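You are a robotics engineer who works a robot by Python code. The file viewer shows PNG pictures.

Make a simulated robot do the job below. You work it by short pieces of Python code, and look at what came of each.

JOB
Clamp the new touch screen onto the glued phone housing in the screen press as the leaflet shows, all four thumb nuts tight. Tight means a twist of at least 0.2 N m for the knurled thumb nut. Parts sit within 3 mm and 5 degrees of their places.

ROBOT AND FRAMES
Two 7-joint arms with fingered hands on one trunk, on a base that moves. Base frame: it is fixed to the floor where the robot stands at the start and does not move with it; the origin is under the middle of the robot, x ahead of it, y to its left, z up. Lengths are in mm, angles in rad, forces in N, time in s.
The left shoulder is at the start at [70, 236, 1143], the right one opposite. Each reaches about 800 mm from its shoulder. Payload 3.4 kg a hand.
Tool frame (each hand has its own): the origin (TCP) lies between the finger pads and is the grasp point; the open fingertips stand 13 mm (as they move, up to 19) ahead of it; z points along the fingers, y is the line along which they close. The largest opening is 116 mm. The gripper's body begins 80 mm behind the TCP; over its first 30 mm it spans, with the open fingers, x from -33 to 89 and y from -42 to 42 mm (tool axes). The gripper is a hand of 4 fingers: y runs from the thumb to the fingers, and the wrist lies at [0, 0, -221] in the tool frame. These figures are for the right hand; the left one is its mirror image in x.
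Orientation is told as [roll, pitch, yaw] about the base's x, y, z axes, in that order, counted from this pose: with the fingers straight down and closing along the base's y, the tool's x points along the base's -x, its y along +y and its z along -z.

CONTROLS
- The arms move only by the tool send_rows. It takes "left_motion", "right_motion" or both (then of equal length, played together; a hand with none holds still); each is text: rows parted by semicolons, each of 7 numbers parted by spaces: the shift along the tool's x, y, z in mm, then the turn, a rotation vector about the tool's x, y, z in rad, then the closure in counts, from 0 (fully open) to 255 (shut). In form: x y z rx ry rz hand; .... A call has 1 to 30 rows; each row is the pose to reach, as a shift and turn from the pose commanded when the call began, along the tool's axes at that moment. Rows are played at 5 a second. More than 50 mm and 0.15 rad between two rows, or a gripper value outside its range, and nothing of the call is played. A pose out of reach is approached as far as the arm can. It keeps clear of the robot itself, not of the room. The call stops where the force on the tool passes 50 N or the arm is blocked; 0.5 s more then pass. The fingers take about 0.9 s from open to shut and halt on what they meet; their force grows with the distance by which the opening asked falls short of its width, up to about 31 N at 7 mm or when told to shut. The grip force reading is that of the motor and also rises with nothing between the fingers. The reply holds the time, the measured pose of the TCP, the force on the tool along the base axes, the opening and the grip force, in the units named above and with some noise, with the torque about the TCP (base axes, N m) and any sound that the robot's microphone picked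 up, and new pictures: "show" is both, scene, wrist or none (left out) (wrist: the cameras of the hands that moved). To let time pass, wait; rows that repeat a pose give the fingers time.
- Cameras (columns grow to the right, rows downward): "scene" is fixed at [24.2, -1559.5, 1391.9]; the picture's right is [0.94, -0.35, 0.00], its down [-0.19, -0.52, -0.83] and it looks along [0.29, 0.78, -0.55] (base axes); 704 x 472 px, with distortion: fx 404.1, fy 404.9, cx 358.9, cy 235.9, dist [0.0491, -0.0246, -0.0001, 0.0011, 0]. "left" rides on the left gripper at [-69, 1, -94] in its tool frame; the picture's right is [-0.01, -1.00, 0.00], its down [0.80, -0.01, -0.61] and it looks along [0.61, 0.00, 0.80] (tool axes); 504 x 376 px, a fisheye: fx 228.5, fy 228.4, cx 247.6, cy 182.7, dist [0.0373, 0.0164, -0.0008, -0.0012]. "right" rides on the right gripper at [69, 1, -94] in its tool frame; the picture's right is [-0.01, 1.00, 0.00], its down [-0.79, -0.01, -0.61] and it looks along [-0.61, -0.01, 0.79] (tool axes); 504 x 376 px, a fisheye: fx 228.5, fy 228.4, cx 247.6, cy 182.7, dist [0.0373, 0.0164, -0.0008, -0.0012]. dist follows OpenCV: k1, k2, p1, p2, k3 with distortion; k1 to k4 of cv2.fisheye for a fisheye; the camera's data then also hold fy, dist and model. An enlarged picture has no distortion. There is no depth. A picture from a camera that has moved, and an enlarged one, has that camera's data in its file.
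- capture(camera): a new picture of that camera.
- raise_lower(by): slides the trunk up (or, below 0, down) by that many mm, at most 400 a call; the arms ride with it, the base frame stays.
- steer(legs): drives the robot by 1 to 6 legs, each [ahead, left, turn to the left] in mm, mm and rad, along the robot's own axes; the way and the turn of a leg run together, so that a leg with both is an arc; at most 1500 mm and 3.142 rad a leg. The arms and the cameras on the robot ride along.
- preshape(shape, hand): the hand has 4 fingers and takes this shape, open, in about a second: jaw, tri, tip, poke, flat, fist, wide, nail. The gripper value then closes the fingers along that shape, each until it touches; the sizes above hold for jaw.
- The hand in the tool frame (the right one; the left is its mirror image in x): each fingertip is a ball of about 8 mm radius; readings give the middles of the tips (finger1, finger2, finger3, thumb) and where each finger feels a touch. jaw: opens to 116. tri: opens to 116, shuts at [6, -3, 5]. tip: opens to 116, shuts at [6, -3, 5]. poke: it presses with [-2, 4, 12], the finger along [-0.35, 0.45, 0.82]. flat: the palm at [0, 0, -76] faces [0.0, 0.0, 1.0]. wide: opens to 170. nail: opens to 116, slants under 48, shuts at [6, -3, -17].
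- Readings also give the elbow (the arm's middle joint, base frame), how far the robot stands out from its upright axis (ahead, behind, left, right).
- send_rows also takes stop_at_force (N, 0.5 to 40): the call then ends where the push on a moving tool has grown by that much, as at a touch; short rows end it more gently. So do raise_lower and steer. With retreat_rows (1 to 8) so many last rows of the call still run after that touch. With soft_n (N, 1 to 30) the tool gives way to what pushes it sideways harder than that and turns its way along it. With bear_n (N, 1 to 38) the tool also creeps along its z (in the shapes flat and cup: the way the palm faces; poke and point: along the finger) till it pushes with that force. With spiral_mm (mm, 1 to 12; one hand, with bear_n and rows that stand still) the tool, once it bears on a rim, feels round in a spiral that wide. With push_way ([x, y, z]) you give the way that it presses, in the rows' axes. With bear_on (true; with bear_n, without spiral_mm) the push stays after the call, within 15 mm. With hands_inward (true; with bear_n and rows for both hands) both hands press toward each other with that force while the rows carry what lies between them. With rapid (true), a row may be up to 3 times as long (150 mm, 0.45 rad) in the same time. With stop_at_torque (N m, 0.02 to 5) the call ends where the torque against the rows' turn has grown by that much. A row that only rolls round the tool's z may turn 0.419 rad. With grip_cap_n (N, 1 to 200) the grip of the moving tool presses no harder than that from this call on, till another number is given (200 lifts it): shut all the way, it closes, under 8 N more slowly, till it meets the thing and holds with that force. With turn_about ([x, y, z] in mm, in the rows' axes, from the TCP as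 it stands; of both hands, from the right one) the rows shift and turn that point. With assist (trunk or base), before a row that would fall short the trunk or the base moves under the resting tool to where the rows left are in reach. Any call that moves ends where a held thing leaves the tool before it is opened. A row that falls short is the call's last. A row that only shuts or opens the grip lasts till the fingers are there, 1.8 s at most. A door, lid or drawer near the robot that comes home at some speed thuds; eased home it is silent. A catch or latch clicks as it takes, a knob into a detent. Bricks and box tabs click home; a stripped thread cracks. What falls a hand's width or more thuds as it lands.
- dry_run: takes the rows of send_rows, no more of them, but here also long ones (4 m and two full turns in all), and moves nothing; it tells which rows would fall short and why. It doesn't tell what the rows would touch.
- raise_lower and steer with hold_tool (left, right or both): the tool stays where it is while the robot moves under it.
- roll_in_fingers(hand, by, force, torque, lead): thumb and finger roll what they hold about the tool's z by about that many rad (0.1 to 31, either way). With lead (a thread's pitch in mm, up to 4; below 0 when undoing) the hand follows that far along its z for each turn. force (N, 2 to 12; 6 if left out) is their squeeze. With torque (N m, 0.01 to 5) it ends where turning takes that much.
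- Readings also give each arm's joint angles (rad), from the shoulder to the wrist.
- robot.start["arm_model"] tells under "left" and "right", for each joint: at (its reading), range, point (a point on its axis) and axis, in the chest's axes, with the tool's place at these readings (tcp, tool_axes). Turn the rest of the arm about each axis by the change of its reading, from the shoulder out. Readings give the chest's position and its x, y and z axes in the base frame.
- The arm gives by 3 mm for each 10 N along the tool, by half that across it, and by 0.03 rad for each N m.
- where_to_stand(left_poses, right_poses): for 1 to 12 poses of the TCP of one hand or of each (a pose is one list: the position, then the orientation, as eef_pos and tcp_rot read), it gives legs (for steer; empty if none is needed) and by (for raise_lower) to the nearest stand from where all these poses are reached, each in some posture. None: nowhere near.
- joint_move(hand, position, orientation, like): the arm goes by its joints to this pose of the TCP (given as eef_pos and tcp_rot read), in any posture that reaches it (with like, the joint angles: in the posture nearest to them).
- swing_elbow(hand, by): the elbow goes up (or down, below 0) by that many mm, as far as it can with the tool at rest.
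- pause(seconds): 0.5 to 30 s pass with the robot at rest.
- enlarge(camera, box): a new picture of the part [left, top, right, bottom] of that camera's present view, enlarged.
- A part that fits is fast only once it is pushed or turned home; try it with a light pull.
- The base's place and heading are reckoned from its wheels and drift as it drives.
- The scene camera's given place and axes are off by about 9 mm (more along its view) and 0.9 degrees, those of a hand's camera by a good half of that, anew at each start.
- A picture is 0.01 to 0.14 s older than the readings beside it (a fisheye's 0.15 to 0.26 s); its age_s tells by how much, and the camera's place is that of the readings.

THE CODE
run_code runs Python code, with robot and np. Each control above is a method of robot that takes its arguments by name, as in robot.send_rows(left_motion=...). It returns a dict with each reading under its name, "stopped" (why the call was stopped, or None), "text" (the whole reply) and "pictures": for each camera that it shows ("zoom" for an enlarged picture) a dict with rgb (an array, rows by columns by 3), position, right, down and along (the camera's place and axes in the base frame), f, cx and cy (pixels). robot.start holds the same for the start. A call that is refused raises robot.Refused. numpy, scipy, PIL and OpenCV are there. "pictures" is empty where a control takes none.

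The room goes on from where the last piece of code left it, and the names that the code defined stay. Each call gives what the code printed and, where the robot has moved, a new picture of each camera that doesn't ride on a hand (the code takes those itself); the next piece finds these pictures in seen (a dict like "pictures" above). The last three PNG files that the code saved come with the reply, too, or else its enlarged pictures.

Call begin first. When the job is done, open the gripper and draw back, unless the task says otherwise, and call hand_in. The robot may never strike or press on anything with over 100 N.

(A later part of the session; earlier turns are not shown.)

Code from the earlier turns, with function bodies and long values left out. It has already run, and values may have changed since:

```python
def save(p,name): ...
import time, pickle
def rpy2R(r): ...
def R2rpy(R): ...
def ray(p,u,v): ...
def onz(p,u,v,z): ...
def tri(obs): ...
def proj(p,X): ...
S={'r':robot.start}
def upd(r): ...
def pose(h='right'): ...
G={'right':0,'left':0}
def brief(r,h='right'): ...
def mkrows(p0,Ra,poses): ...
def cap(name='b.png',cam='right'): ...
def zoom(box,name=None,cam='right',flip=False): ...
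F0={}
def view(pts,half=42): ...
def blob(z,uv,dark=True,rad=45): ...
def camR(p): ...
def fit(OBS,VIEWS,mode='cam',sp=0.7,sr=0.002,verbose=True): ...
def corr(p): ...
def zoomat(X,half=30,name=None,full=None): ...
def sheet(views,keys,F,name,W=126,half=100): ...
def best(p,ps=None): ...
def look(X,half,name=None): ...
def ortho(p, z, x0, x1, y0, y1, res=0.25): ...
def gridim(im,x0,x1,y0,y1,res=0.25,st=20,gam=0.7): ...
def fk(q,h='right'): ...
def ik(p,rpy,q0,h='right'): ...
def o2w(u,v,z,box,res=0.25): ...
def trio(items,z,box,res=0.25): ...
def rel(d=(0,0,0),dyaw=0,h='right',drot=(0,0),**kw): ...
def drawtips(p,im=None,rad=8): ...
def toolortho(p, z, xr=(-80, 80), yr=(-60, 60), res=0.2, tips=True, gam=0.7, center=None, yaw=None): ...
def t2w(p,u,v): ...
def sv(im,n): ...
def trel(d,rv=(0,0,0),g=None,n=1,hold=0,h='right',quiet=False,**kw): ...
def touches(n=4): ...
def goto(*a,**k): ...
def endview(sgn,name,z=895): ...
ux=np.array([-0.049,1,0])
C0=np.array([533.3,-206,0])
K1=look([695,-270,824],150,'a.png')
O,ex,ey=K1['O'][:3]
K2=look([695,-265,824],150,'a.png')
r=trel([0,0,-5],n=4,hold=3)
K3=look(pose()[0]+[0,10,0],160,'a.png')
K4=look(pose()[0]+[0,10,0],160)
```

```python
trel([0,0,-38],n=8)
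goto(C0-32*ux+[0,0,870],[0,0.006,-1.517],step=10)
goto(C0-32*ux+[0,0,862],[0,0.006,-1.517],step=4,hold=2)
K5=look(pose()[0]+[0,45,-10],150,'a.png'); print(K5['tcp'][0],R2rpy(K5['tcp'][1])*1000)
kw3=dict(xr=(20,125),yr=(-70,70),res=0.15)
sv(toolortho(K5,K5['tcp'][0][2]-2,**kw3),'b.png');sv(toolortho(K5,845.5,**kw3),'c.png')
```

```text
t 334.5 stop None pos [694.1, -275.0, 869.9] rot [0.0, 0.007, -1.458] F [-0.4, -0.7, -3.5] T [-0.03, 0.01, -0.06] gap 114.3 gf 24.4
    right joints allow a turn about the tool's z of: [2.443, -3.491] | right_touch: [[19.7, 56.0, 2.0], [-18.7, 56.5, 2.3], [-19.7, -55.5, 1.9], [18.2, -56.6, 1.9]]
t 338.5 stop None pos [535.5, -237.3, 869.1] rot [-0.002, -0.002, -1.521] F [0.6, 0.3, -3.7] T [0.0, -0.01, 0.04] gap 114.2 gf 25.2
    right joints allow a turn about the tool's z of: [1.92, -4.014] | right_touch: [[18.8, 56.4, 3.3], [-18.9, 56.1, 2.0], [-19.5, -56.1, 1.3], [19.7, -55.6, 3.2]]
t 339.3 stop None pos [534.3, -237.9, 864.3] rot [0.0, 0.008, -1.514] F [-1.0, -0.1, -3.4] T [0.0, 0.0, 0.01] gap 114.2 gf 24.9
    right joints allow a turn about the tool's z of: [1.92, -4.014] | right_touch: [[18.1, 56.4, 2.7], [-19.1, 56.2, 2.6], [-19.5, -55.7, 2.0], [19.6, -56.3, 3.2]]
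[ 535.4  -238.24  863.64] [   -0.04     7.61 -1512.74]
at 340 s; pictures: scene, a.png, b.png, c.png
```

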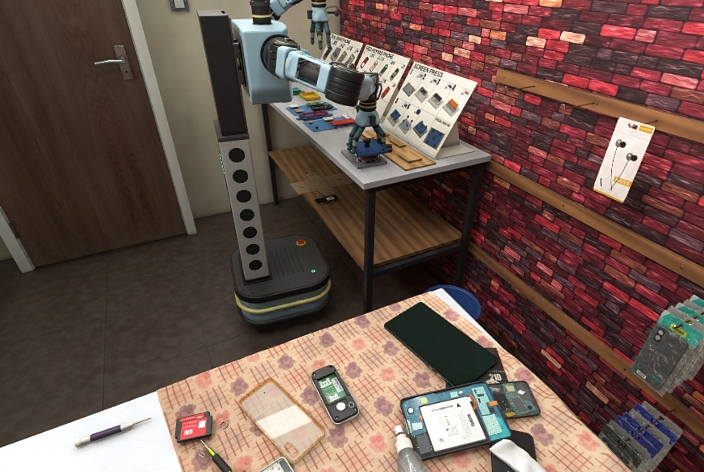

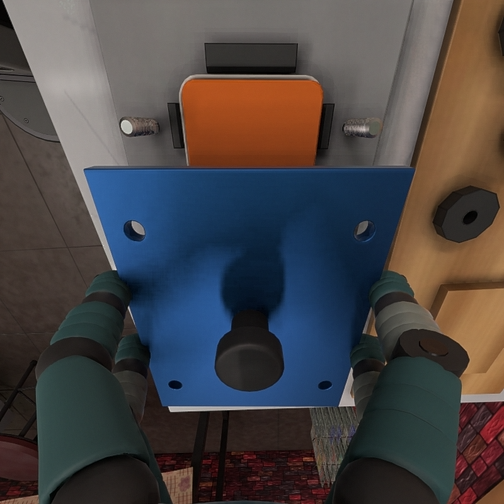

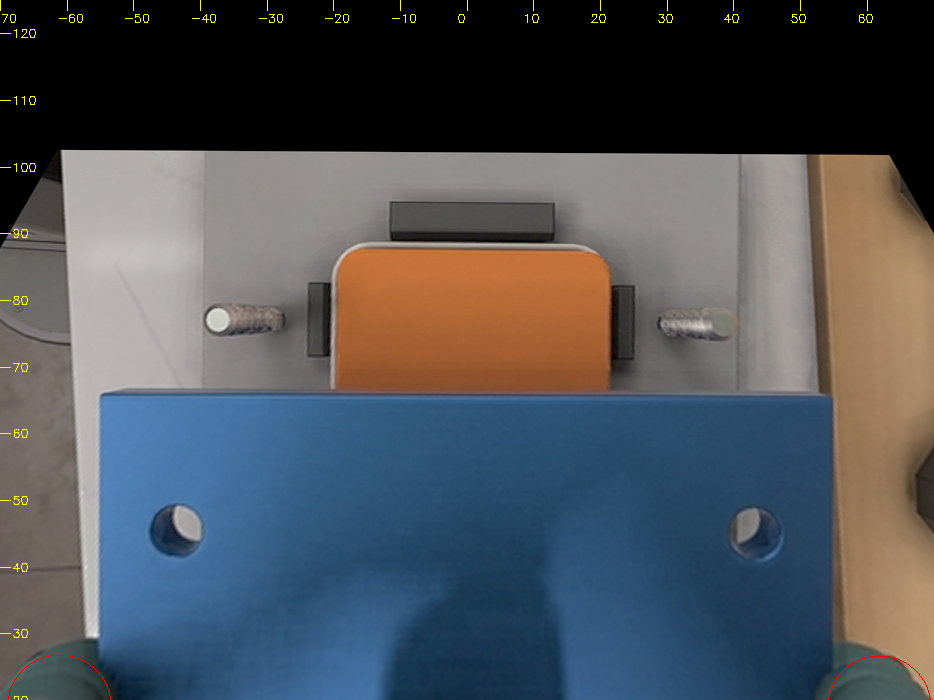

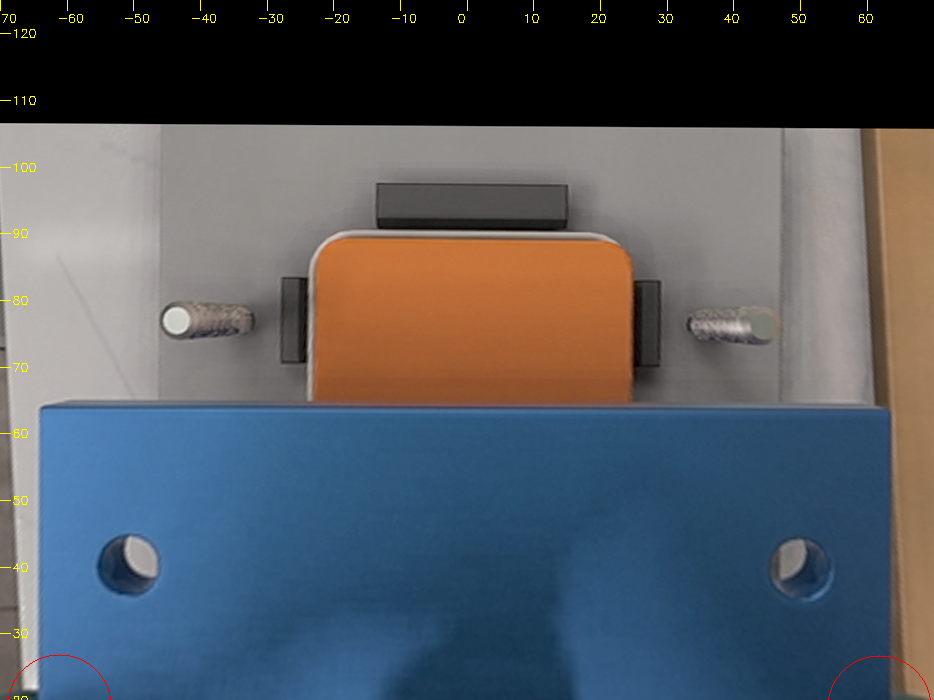

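```python
trel([31.7,0.2,0],rv=(0,0,0.007),n=8,hold=1)
trel([0,0,4.5],n=4,hold=2,stop_at_force=2.5)
K6=look(pose()[0]+[0,45,-10],150,'a.png'); print(K6['tcp'][0],R2rpy(K6['tcp'][1])*1000)
P,R=K6['tcp']
ims=[]
for sy in (-1,1):
    p=look(P+R@np.array([45,44*sy,3]),42); ims.append(p['rgb'])
sv(np.hstack(ims),'b.png')
zoom([335,130,395,170],'c.png',cam='scene')
```

```text
t 341.9 stop None pos [534.0, -205.2, 861.6] rot [-0.001, 0.006, -1.523] F [-0.3, -0.8, -3.7] T [0.01, -0.01, 0.01] gap 114.2 gf 24.9
    right joints allow a turn about the tool's z of: [1.92, -4.189] | right_touch: [[19.1, 56.1, 3.1], [-19.5, 55.9, 2.6], [-19.0, -56.3, 2.1], [18.7, -56.1, 2.5]]
t 343.3 stop None pos [533.5, -206.0, 857.2] rot [-0.001, 0.006, -1.523] F [-0.6, -0.5, -3.6] T [0.01, -0.01, 0.01] gap 114.2 gf 25.2
    right joints allow a turn about the tool's z of: [1.92, -4.189] | right_touch: [[19.1, 56.4, 3.4], [-19.8, 56.1, 1.4], [-19.2, -56.8, 1.6], [18.5, -55.5, 3.3]]
[ 534.18 -206.97  857.57] [   -1.17     6.12 -1522.75]
at 345 s; pictures: scene, a.png, b.png, c.png
```

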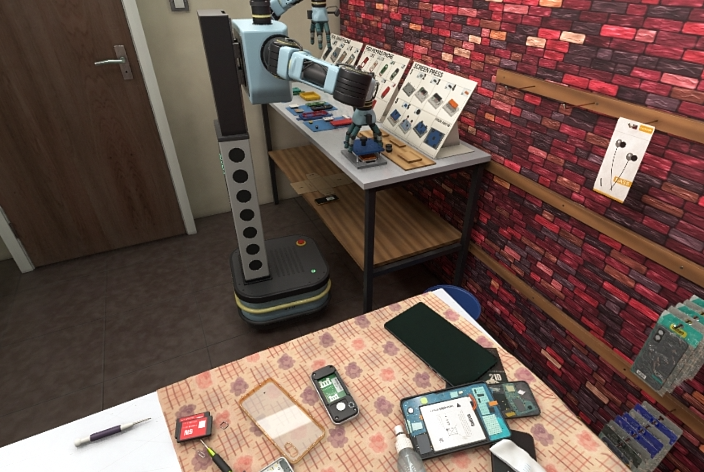

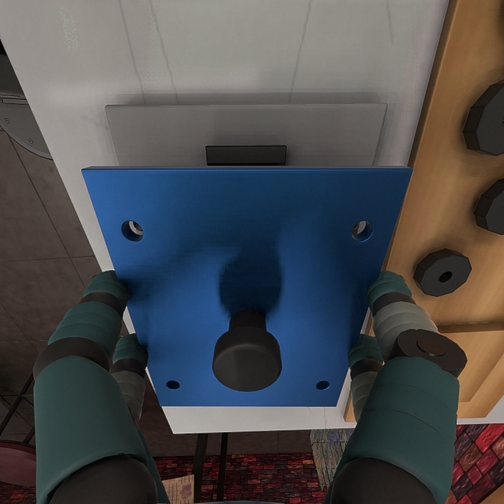

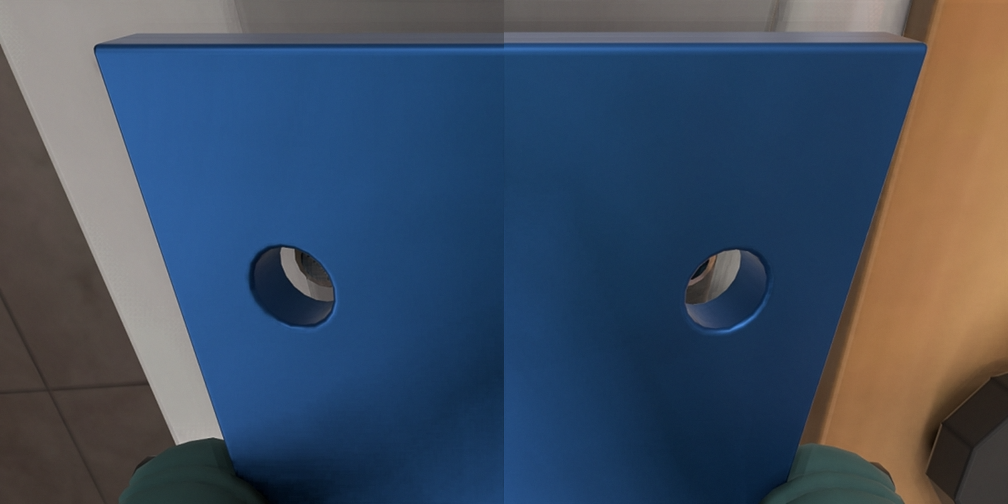

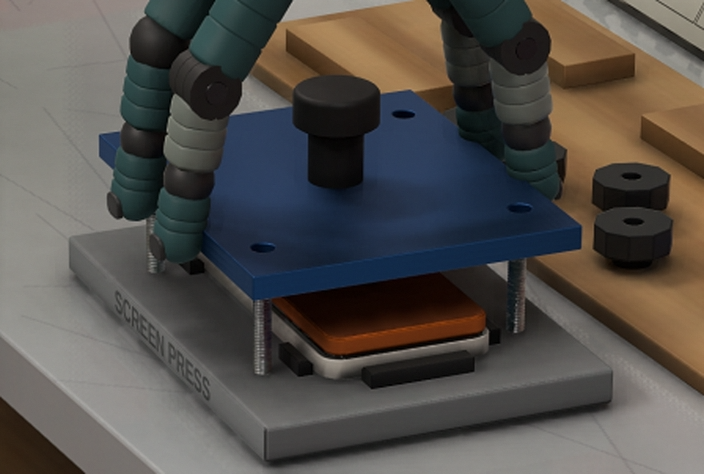

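```python
trel([0,-0.4,0],n=1,hold=1)
r=trel([0,0,12],n=16,hold=1,stop_at_force=3)
P,R=pose()
ims=[]
for sy in (-1,1):
    p=look(P+R@np.array([45,44*sy,3]),42); ims.append(p['rgb'])
sv(np.hstack(ims),'b.png')
zoom([335,130,395,170],'c.png',cam='scene')
```

```text
t 345.3 stop None pos [533.5, -206.0, 857.2] rot [-0.001, 0.006, -1.523] F [0.3, 0.6, -3.0] T [0.03, 0.01, 0.01] gap 114.2 gf 24.8
    right joints allow a turn about the tool's z of: [1.92, -4.189] | right_touch: [[18.4, 56.3, 2.6], [-18.7, 55.8, 2.5], [-18.3, -55.6, 1.6], [19.8, -55.8, 2.6]]
t 348.9 stop None pos [532.6, -205.6, 845.4] rot [-0.001, 0.006, -1.523] F [-0.5, -0.2, -3.7] T [0.03, 0.0, 0.01] gap 114.2 gf 24.6
    right joints allow a turn about the tool's z of: [1.92, -4.189] | right_touch: [[19.1, 56.0, 2.7], [-18.9, 56.0, 2.2], [-18.8, -56.0, 3.3], [19.4, -55.8, 3.4]]
at 350 s; pictures: scene, b.png, c.png
```

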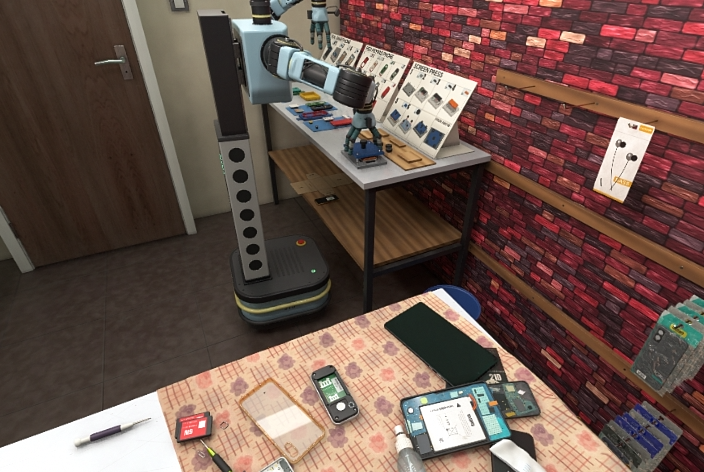

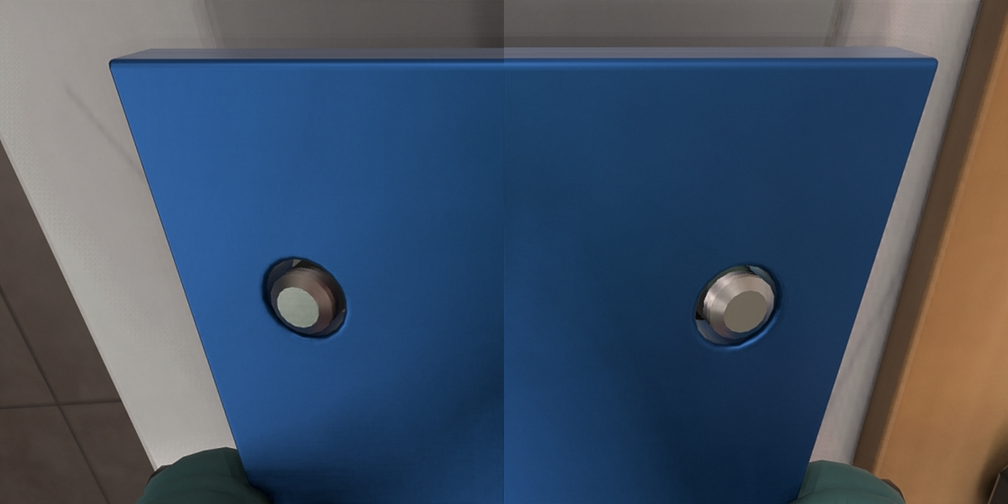

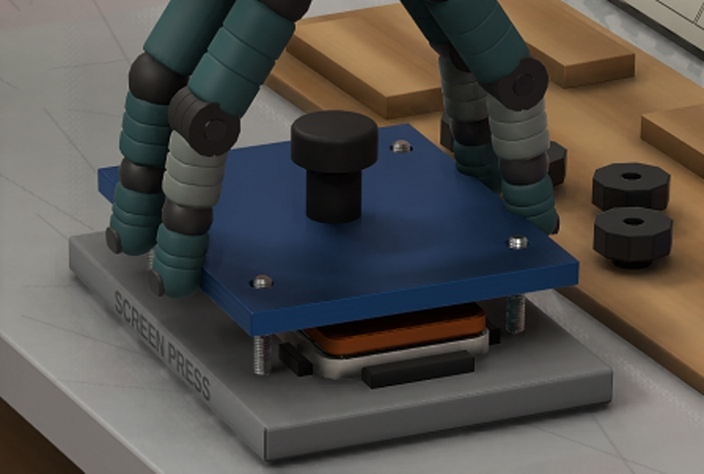

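```python
r=trel([0,0,10],n=16,stop_at_force=4)
zoom([335,130,395,170],'a.png',cam='scene')
assert r['stopped']
trel([0,0,0],g=0,n=1,hold=4)
trel([0,0,-12],n=6,hold=1,stop_at_force=4)
trel([0,0,-40],n=5,hold=1)
K7=look([533.3,-200,836],140); print(K7['tcp'][0],R2rpy(K7['tcp'][1])*1000)
sv(toolortho(K7,836,tips=False,xr=(-90,90),yr=(-85,85),res=0.2),'b.png')
zoom([335,130,395,170],'c.png',cam='scene')
```

```text
t 353.9 stop stopped in row 16 (right hand): the force on the tool changed by as much as was asked; the commanded pose now lies on the row's line, as far along as the tool got pos [532.9, -204.2, 838.0] rot [0.0, 0.006, -1.523] F [0.0, -1.2, -0.9] T [0.0, 0.0, 0.01] gap 114.2 gf 25.0
    right joints allow a turn about the tool's z of: [1.92, -4.189] | stopped in row 16 (right hand): the force on the tool changed by as much as was asked; the commanded pose now lies on the row's line, as far along as the tool got | right_touch: [[19.3, 56.4, 3.6], [-18.2, 55.8, 2.3], [-18.5, -56.5, 1.9], [19.1, -55.6, 3.1]]
t 356.5 stop None pos [533.0, -204.6, 838.4] rot [0.0, 0.006, -1.523] F [-0.9, 0.6, 1.2] T [-0.04, -0.01, 0.02] gap 115.6 gf 0.1
    right joints allow a turn about the tool's z of: [1.92, -4.189] | right_touch: [[19.6, 55.8, 3.2], [-18.5, 56.5, 3.7], [-18.5, -55.5, 2.5], [19.1, -56.4, 3.3]]
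t 358.6 stop None pos [532.8, -206.5, 850.8] rot [-0.001, 0.006, -1.523] F [-0.7, -0.1, -0.2] T [0.01, -0.03, -0.01] gap 115.4 gf 0.0
    right joints allow a turn about the tool's z of: [1.92, -4.189]
t 360.2 stop None pos [533.6, -207.1, 891.6] rot [0.0, 0.006, -1.523] F [-0.2, -0.1, 0.8] T [0.0, -0.02, -0.02] gap 115.8 gf 0.1
    right joints allow a turn about the tool's z of: [1.745, -4.014]
[ 533.2  -207.25  891.8 ] [    0.5      6.01 -1522.66]
at 361 s; pictures: scene, a.png, b.png, c.png
```

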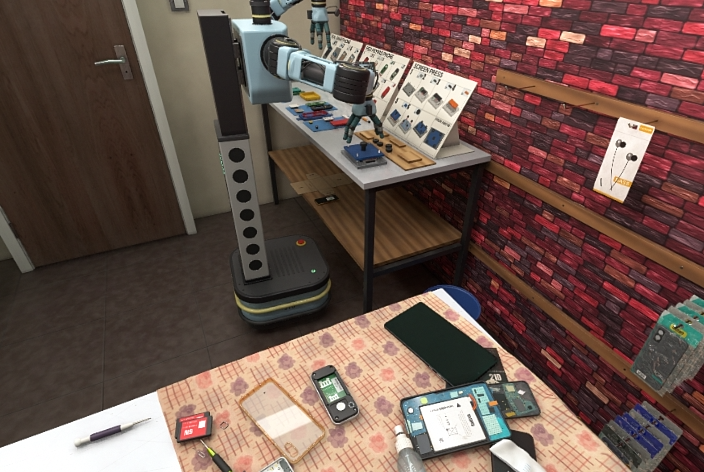

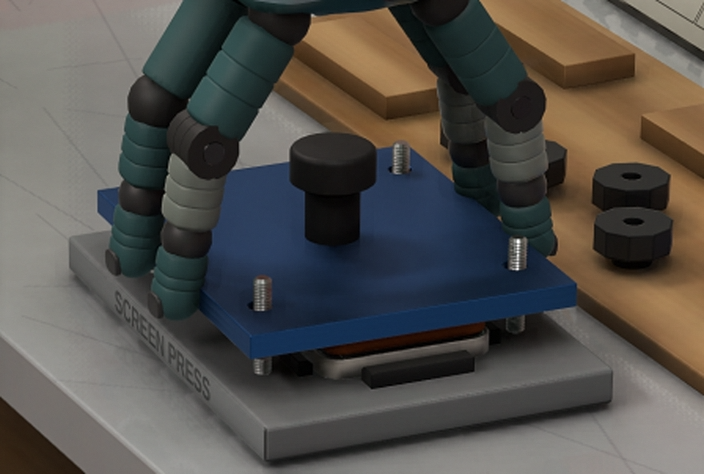

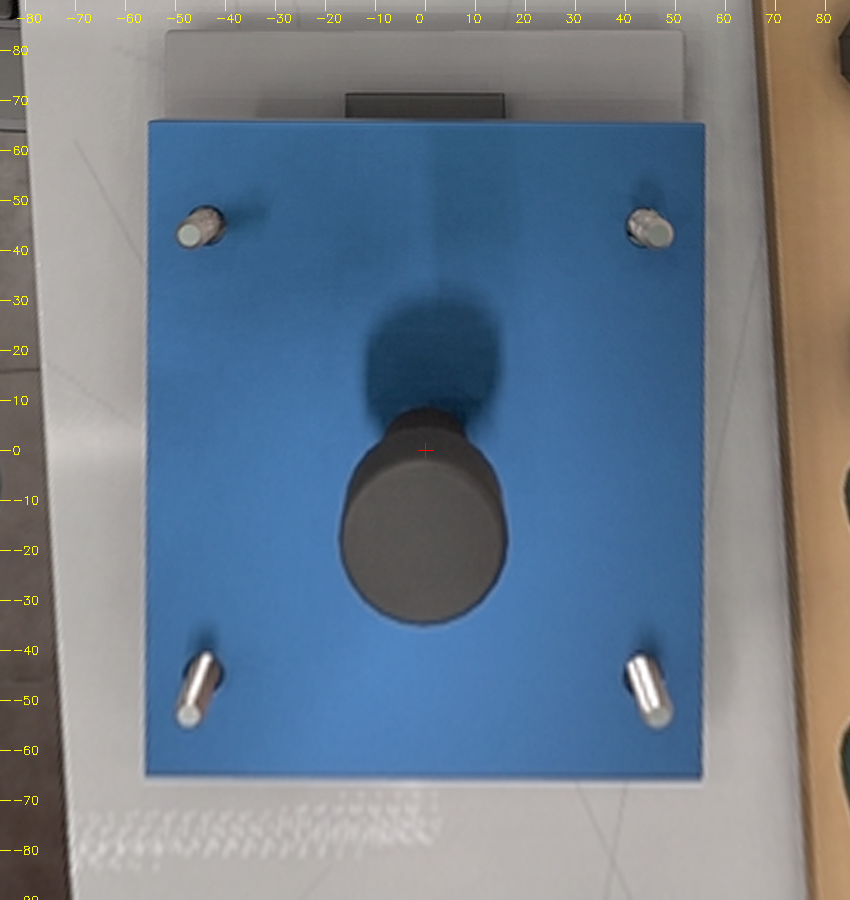

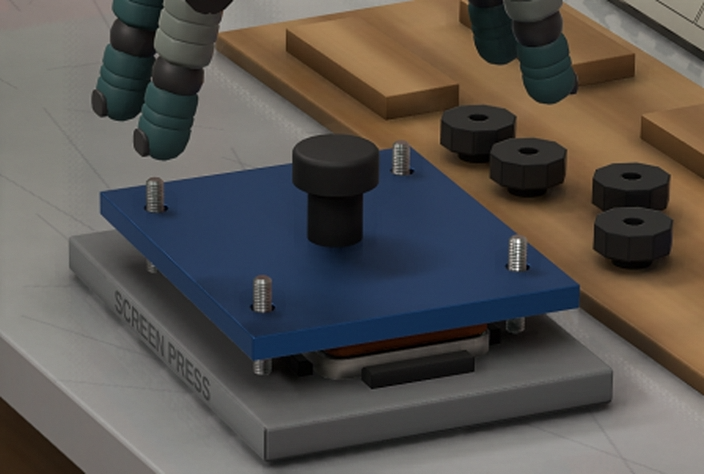

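```python
goto([600,-150,920],None)
r=upd(robot.preshape(shape='tip',hand='right')); G['right']=0; print(r['text'])
for g in (120,165,190):
    r=trel([0,0,0],g=g,hold=3,grip_cap_n=10); print(g,r['right_fingertips'])
P,R=pose()
T2=look(P,150); sv(drawtips(T2),'a.png')
zoom([330,70,420,150],'c.png',cam='scene')
```

```text
t 362.0 stop None pos [599.5, -147.9, 918.9] rot [0.002, 0.007, -1.523] F [-0.2, -0.4, -0.5] T [0.02, 0.02, -0.01] gap 115.8 gf 0.0
    right joints allow a turn about the tool's z of: [1.745, -4.014]
time_s: 362.9
left_eef_pos: [515.3, 279.6, 1132.2]
left_tcp_rot: [-0.001, 0.001, 0.001]
left_force: [0.3, -0.3, -0.7]
left_torque: [0.04, 0.01, 0.01]
left_finger_gap: 116.0
left_grasp_force: 0.1
left_shape: jaw
left_fingertips: [[-19.2, 65.6, 4.9], [19.3, 66.0, 4.6], [19.4, -66.2, 5.1], [-19.0, -65.7, 5.2]]
left_joint angles: [2.231, 1.312, -1.613, 2.183, -1.066, 1.948, -0.606]
left_elbow: [334.6, 494.5, 1228.9]
right_eef_pos: [599.6, -147.8, 918.8]
right_tcp_rot: [0.004, 0.009, -1.523]
right_force: [0.0, 0.2, -0.5]
right_torque: [-0.02, 0.02, 0.01]
right_finger_gap: 115.8
right_grasp_force: 0.0
right_shape: tip
right_fingertips: [[19.4, 66.1, 4.1], [-18.5, 65.6, 5.0], [-18.0, -65.9, 5.2], [18.7, -64.7, 4.1]]
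right_joint angles: [1.457, 0.852, -1.541, 2.047, 1.477, -1.545, 1.148]
right_elbow: [460.9, -422.9, 1149.3]
trunk travel left (down, up): [-677.0, 263.0]
robot x, y, heading: [182.9, 1.3, -0.002]
stands out: [488.0, 263.0, 559.0, 484.0]
chest position: [189.5, -0.3, 1170.9]
chest axes: [[1.0, 0.0022, -0.0022], [-0.0022, 1.0, -0.0005], [0.0022, 0.0005, 1.0]]
t 364.8 stop None pos [599.6, -147.8, 918.8] rot [0.004, 0.009, -1.523] F [0.5, 0.6, -1.0] T [-0.02, -0.02, 0.02] gap 61.1 gf 0.1
    right joints allow a turn about the tool's z of: [1.745, -4.014]
120 [[19.8, 38.6, 4.7], [-19.1, 38.9, 5.7], [-19.2, -38.6, 5.6], [19.0, -38.9, 4.5]]
t 366.4 stop None pos [599.6, -147.8, 918.8] rot [0.004, 0.009, -1.523] F [-0.5, -0.6, 0.9] T [-0.01, -0.02, 0.01] gap 39.9 gf 0.0
    right joints allow a turn about the tool's z of: [1.745, -4.014]
165 [[18.5, 28.1, 5.1], [-19.0, 28.0, 4.9], [-19.0, -27.9, 4.4], [19.4, -27.7, 4.8]]
t 367.9 stop None pos [599.6, -147.8, 918.8] rot [0.004, 0.009, -1.523] F [-0.4, -1.0, 0.4] T [0.0, 0.0, 0.03] gap 28.2 gf 0.0
    right joints allow a turn about the tool's z of: [1.745, -4.014]
190 [[18.9, 21.8, 4.9], [-19.3, 21.3, 5.0], [-18.5, -22.1, 5.5], [19.4, -22.8, 5.3]]
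at 368 s; pictures: scene, a.png, c.png
```

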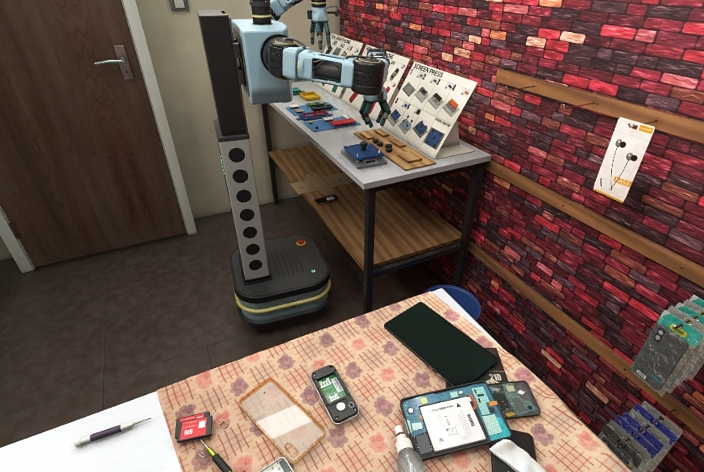

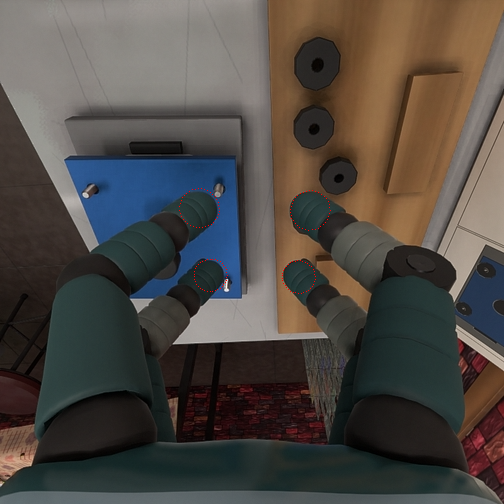

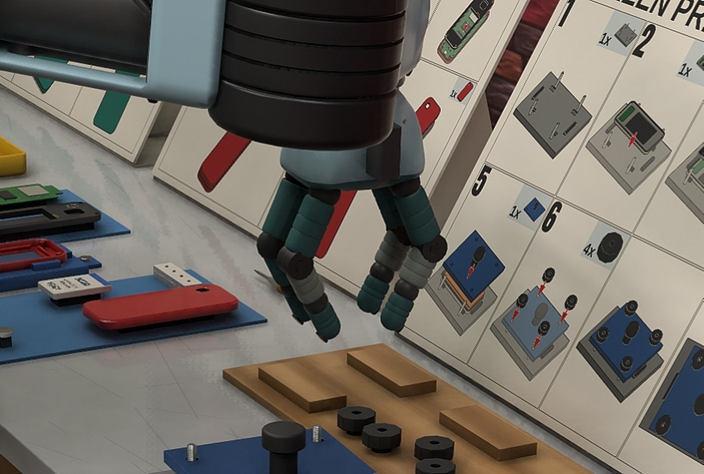

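```python
for g in (210,230,245,255):
    r=trel([0,0,0],g=g,hold=3,quiet=True); print(g,r['right_finger_gap'],r['right_fingertips'])
T2=look(P,150); sv(drawtips(T2),'a.png')
for sh in ('tri','nail'):
    r=upd(robot.preshape(shape=sh,hand='right')); G['right']=0; print(sh,r['right_fingertips'])
    for g in (150,175,195,215,255):
        r=trel([0,0,0],g=g,hold=3,quiet=True); print(g,r['right_finger_gap'],r['right_fingertips'])
        if g==195: T2=look(P,150); sv(drawtips(T2),sh+'.png')
```

```text
210 20.0 [[18.4, 17.3, 5.1], [-19.6, 17.5, 5.2], [-18.8, -18.1, 5.2], [19.3, -18.9, 5.1]]
230 11.5 [[18.7, 12.8, 5.0], [-19.1, 13.7, 4.7], [-19.3, -13.6, 4.3], [19.3, -14.7, 3.6]]
245 4.0 [[18.8, 9.3, 5.4], [-19.5, 10.1, 5.5], [-19.8, -9.7, 4.5], [19.5, -10.2, 4.9]]
255 0.1 [[18.7, 5.3, 4.5], [-19.0, 4.9, 3.6], [-18.9, -6.1, 3.8], [18.5, -5.0, 4.7]]
tri [[18.9, 60.1, 6.2], [-19.2, 59.8, 7.4], [-18.4, -60.0, 6.8], [19.0, -60.1, 7.2]]
150 47.6 [[18.4, 32.2, 5.2], [-19.0, 31.1, 4.2], [-18.9, -32.5, 4.6], [18.2, -31.8, 4.9]]
175 36.4 [[19.6, 25.9, 5.1], [-18.7, 26.3, 3.6], [-19.2, -26.0, 5.2], [19.6, -25.7, 5.3]]
195 27.7 [[19.1, 21.2, 4.4], [-19.0, 21.6, 4.0], [-18.6, -22.1, 3.7], [18.6, -22.2, 5.1]]
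215 18.0 [[18.8, 17.0, 3.7], [-18.9, 17.4, 3.4], [-17.9, -17.1, 3.6], [19.4, -16.6, 5.8]]
255 0.0 [[19.3, 6.0, 4.6], [-19.5, 6.7, 3.7], [-19.3, -4.6, 3.6], [19.3, -4.4, 3.8]]
nail [[19.0, 60.3, 7.1], [-19.0, 61.4, 6.6], [-19.3, -63.2, 6.6], [18.8, -60.9, 7.5]]
150 48.1 [[19.3, 28.1, -13.0], [-19.1, 27.5, -13.7], [-19.0, -28.5, -12.8], [18.6, -27.7, -14.0]]
175 35.4 [[19.4, 24.6, -17.6], [-18.7, 24.9, -17.2], [-19.3, -24.7, -16.0], [18.8, -24.5, -17.1]]
195 27.5 [[19.5, 20.3, -17.4], [-19.3, 20.7, -18.7], [-19.7, -21.8, -17.0], [19.0, -22.2, -18.1]]
215 18.0 [[18.5, 16.8, -16.9], [-19.1, 17.6, -16.9], [-18.6, -17.6, -17.1], [18.7, -17.7, -17.0]]
255 0.0 [[19.0, 5.4, -18.2], [-18.9, 6.0, -18.5], [-19.5, -5.1, -17.3], [19.3, -5.0, -18.4]]
at 393 s; pictures: scene, a.png, tri.png, nail.png
```

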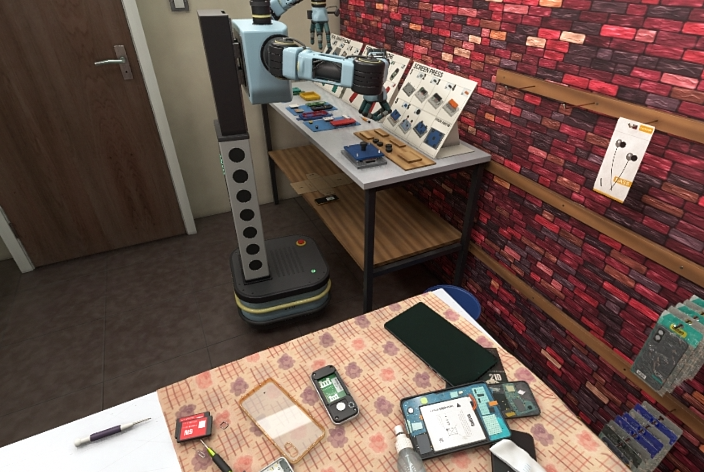

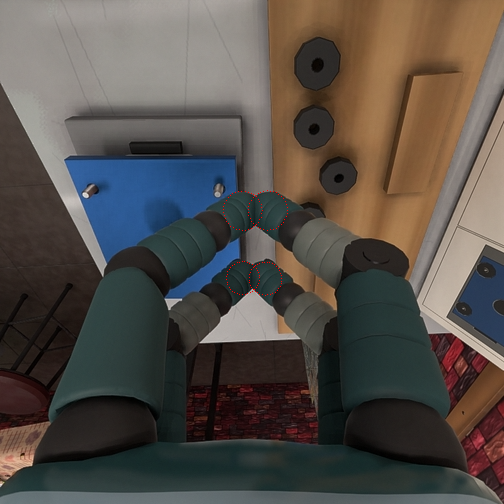

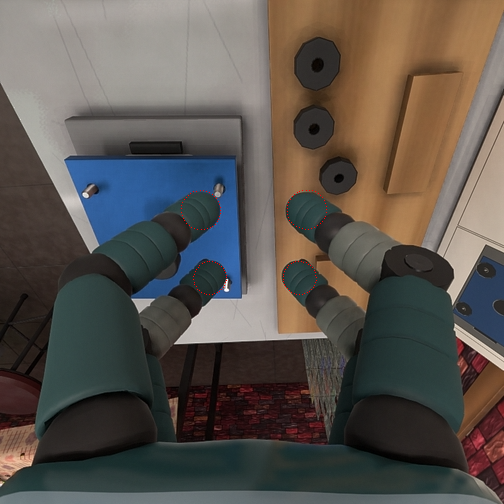

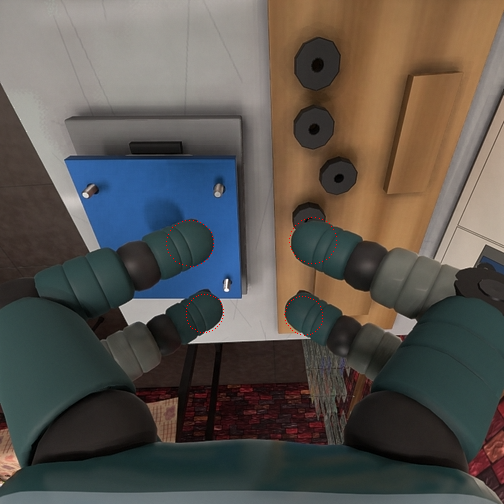

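```python
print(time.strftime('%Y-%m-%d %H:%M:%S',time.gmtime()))
r=upd(robot.preshape(shape='tip',hand='right')); G['right']=0
goto([620,-100,900],[0,0.002,0.1],g=205,grip_cap_n=200)
goto([633.3,-85,850],[0,0.002,0.1],step=12,hold=2)
N1=look([633.3,-85,821],90,'a.png'); print(N1['tcp'][0],R2rpy(N1['tcp'][1])*1000)
kn=dict(xr=(-45,45),yr=(-55,45),res=0.12)
sv(toolortho(N1,821,**kn),'b.png')
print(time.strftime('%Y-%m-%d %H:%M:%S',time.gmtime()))
```

```text
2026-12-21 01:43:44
t 397.8 stop None pos [619.2, -101.7, 900.5] rot [0.004, 0.005, 0.1] F [-0.3, -1.0, -0.2] T [-0.01, 0.01, 0.01] gap 22.8 gf 0.0
    right joints allow a turn about the tool's z of: [3.491, -2.443]
t 399.3 stop None pos [632.6, -83.4, 848.9] rot [-0.001, 0.001, 0.1] F [0.2, -0.5, -0.5] T [0.01, 0.0, -0.01] gap 22.8 gf 0.2
    right joints allow a turn about the tool's z of: [3.491, -2.443]
[633.16 -83.2  849.28] [-0.72 -0.19 98.98]
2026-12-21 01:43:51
at 400 s; pictures: scene, a.png, b.png
```

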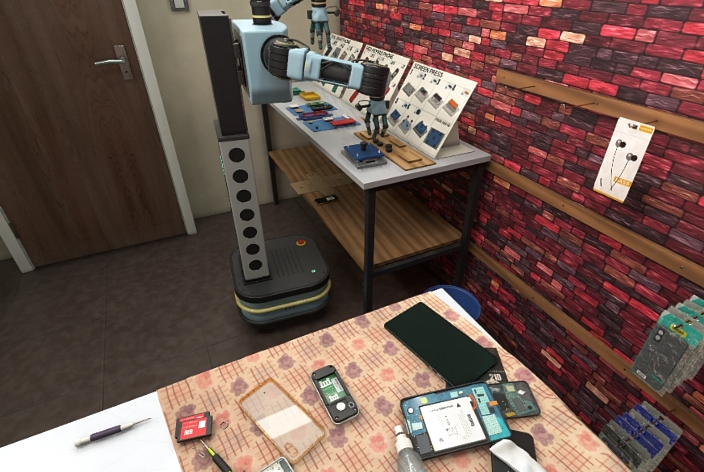

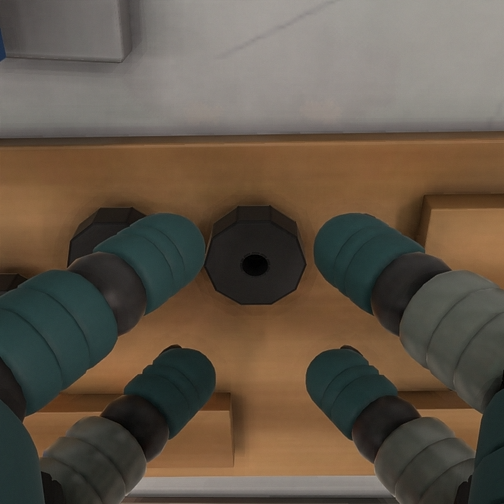

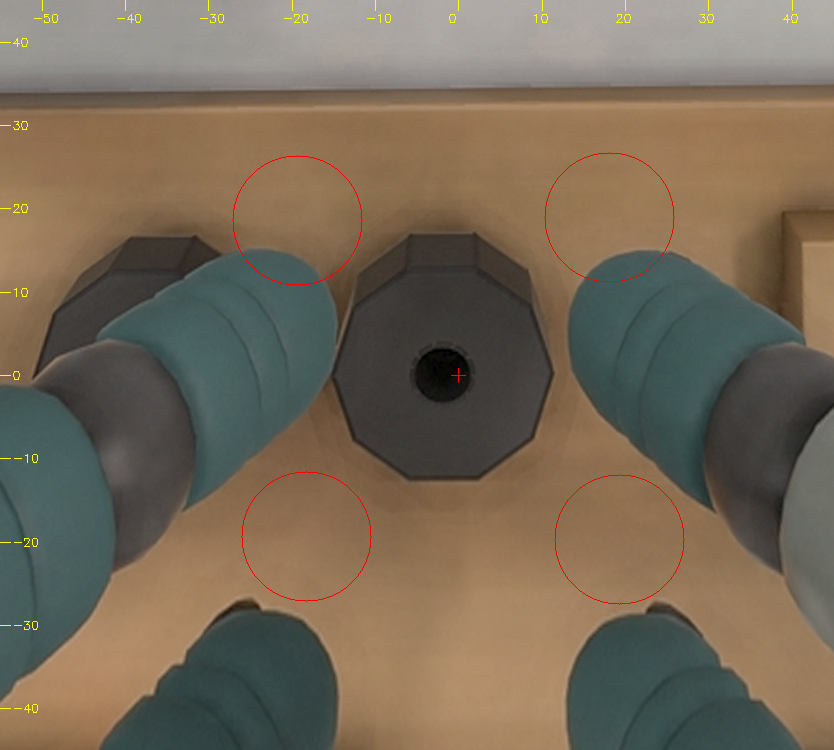

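```python
trel([0.1,-1.9,12],g=218,n=4,hold=2)
trel([0,0,15.3],n=10,hold=1,stop_at_force=3)
for g in (232,244,255):
    r=trel([0,0,0],g=g,hold=2); print(r['right_fingertips'])
N2=look(pose()[0],70,'a.png'); print(N2['tcp'][0],R2rpy(N2['tcp'][1])*1000)
r=trel([0,0,-6],n=4,hold=2)
N3=look(pose()[0],70); 
sv(toolortho(N3,N3['tcp'][0][2]-1,**kn),'b.png')
zoom([355,128,403,160],'c.png',cam='scene')
```

```text
t 401.1 stop None pos [635.7, -85.2, 837.9] rot [-0.001, 0.001, 0.1] F [-0.4, -0.2, 0.1] T [0.0, 0.01, -0.01] gap 16.1 gf 0.0
    right joints allow a turn about the tool's z of: [3.491, -2.443]
t 403.6 stop None pos [633.4, -86.1, 823.5] rot [-0.001, 0.001, 0.1] F [-0.1, 0.3, -0.6] T [-0.02, 0.02, -0.03] gap 16.1 gf 0.1
    right joints allow a turn about the tool's z of: [3.491, -2.443]
t 404.6 stop None pos [633.4, -86.3, 823.7] rot [-0.001, 0.001, 0.1] F [0.0, -0.8, 1.1] T [-0.04, -0.04, -0.01] gap 10.9 gf 0.0
    right joints allow a turn about the tool's z of: [3.491, -2.443]
[[18.9, 13.2, 4.8], [-18.5, 13.1, 4.3], [-19.2, -13.4, 3.7], [18.7, -13.6, 4.0]]
t 406.3 stop None pos [633.1, -88.1, 822.7] rot [-0.001, 0.001, 0.1] F [-0.6, 0.0, 1.5] T [0.03, 0.0, -0.01] gap 1.4 gf 1.7
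    right joints allow a turn about the tool's z of: [3.491, -2.443] | right_touch: [[12.9, 2.2, 3.0], [-13.0, 2.9, 3.0], [-12.7, -3.5, 3.3], [12.8, -3.6, 4.1]]
[[19.2, 4.9, 3.0], [-19.2, 5.9, 3.1], [-19.2, -5.3, 3.0], [18.0, -6.6, 3.5]]
t 407.3 stop None pos [633.2, -88.2, 822.3] rot [-0.001, 0.001, 0.1] F [0.9, 0.4, -0.3] T [0.02, 0.02, 0.01] gap 0.0 gf 30.8
    right joints allow a turn about the tool's z of: [3.491, -2.443]
[[17.9, 1.4, 2.5], [-19.2, 3.7, 1.9], [-18.7, -3.9, 2.9], [18.7, -4.9, 3.0]]
[632.93 -88.54 822.47] [ -0.28   0.34 100.06]
t 409.1 stop None pos [633.5, -87.6, 828.4] rot [-0.001, 0.001, 0.1] F [-0.6, -0.4, -0.4] T [0.0, 0.03, 0.0] gap 0.0 gf 30.8
    right joints allow a turn about the tool's z of: [3.491, -2.443]
at 410 s; pictures: scene, a.png, b.png, c.png
```

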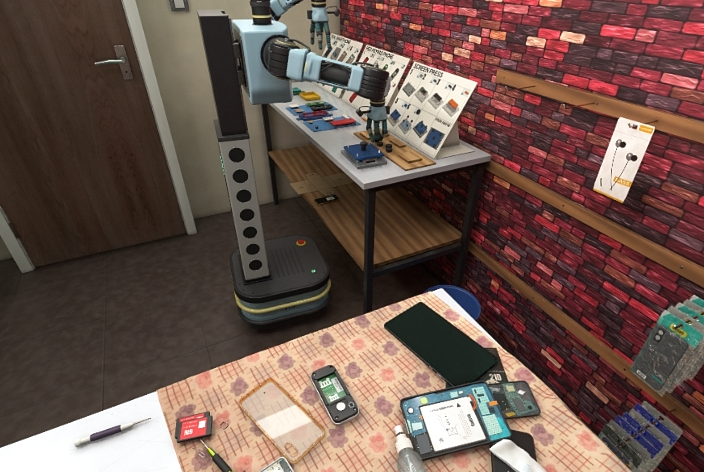

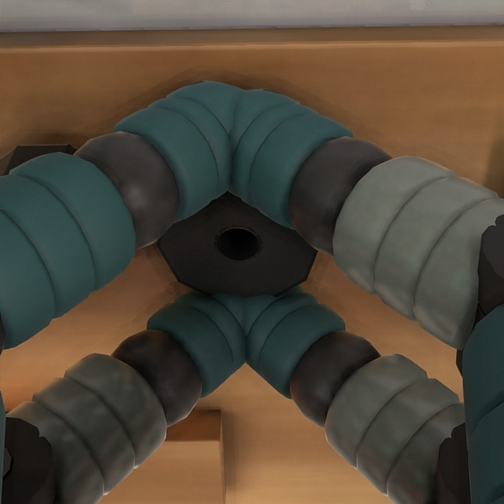

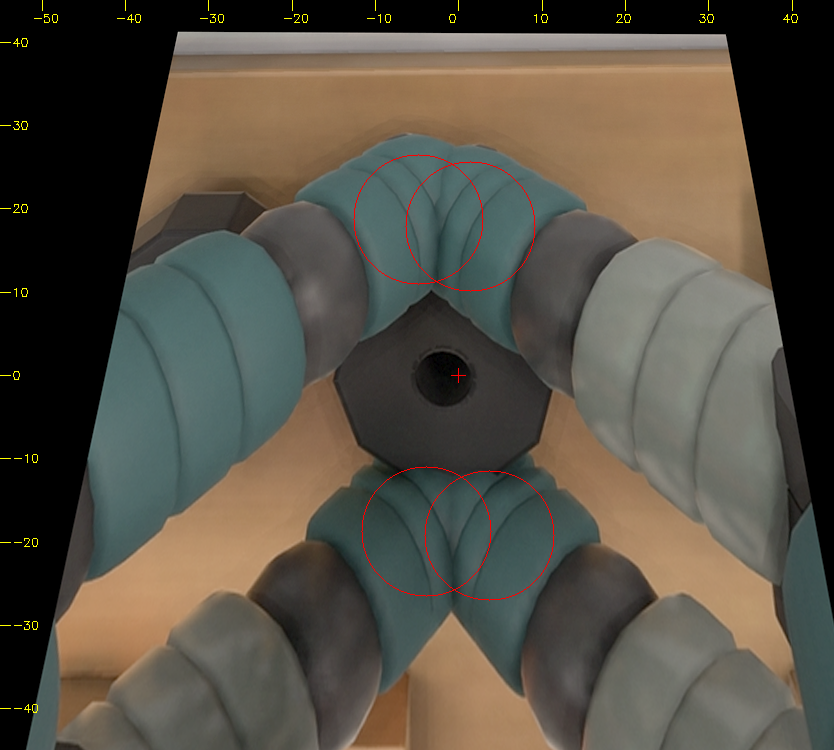

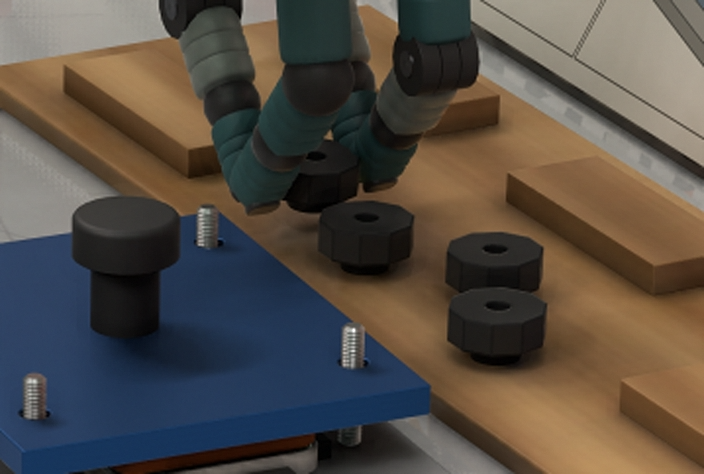

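```python
trel([0,0,3],n=2,hold=1,quiet=True)
rows='; '.join('%g %g %g 0 0 0 255'%(x,y,z) for x,y,z in [(3,0,0),(-3,0,-4),(3,3,0),(-3,0,-4),(3,3,0),(0,0,-4),(0,0,0),(0,0,-4),(0,0,0),(0,0,0)])
r=upd(robot.send_rows(right_motion=rows)); brief(r)
upd(robot.pause(seconds=3)); brief(S['r']); print(S['r']['right_fingertips'])
N3=look(pose()[0],70); 
sv(toolortho(N3,N3['tcp'][0][2]-1,**kn),'b.png')
zoom([355,128,403,160],'c.png',cam='scene')
```

```text
t 412.7 stop None pos [633.9, -86.7, 825.4] rot [-0.001, 0.001, 0.1] F [0.8, -0.4, -0.5] T [-0.02, 0.0, 0.0] gap 0.0 gf 30.9
    right joints allow a turn about the tool's z of: [3.491, -2.443]
t 415.7 stop None pos [633.8, -86.9, 825.2] rot [-0.001, 0.001, 0.1] F [-0.5, 0.5, 0.4] T [-0.01, -0.03, 0.01] gap 0.0 gf 30.9
[[17.9, 1.4, 2.5], [-19.2, 3.7, 1.9], [-18.7, -3.9, 2.9], [18.7, -4.9, 3.0]]
at 416 s; pictures: scene, b.png, c.png
```

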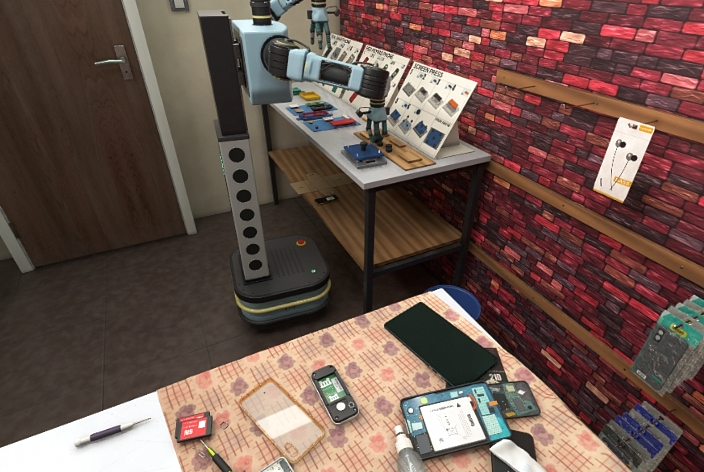

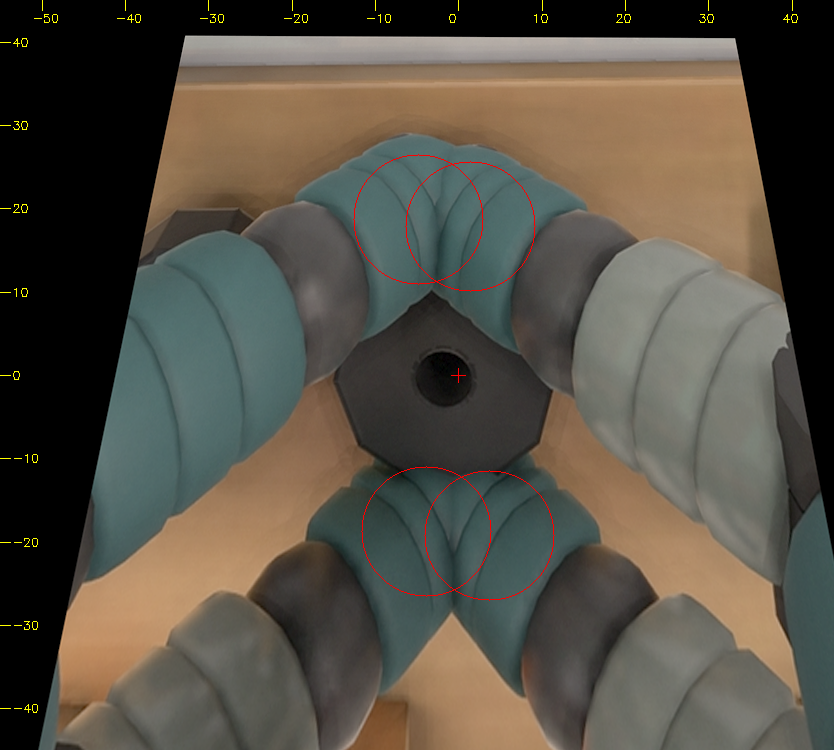

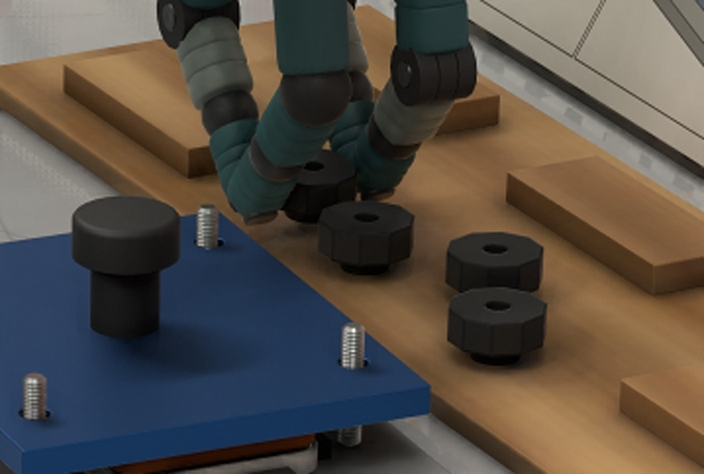

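```python
ST={k:F0[k].copy() for k in ('s1','s2','s3','s4')}
trel([0,0,-55],n=8)
yaw=2.2
def tx(yaw): return rpy2R([0,0,yaw])[:,0]
tgt=ST['s4']-45*tx(yaw); tgt[2]=885
goto(tgt,[0,0.002,yaw],step=10,hold=1)
print(S['r']['right_joint angles'])
M1=look(ST['s4'],100,'a.png'); print(M1['tcp'][0],R2rpy(M1['tcp'][1])*1000)
zoom([335,120,410,170],'c.png',cam='scene')
```

```text
t 418.2 stop None pos [634.0, -87.7, 880.6] rot [-0.007, 0.002, 0.098] F [0.8, -0.5, 0.1] T [0.01, -0.01, 0.0] gap 0.0 gf 31.2
    right joints allow a turn about the tool's z of: [3.491, -2.443]
t 422.8 stop None pos [548.3, -122.4, 884.1] rot [-0.003, -0.001, 2.205] F [-0.1, -0.7, 0.7] T [-0.04, -0.02, -0.04] gap 0.0 gf 31.5
    right joints allow a turn about the tool's z of: [5.411, -0.524]
[1.487, 0.805, -1.705, 2.185, 1.405, -1.443, -2.375]
[ 549.26 -122.41  884.46] [  -3.27    0.22 2203.05]
at 423 s; pictures: scene, a.png, c.png
```

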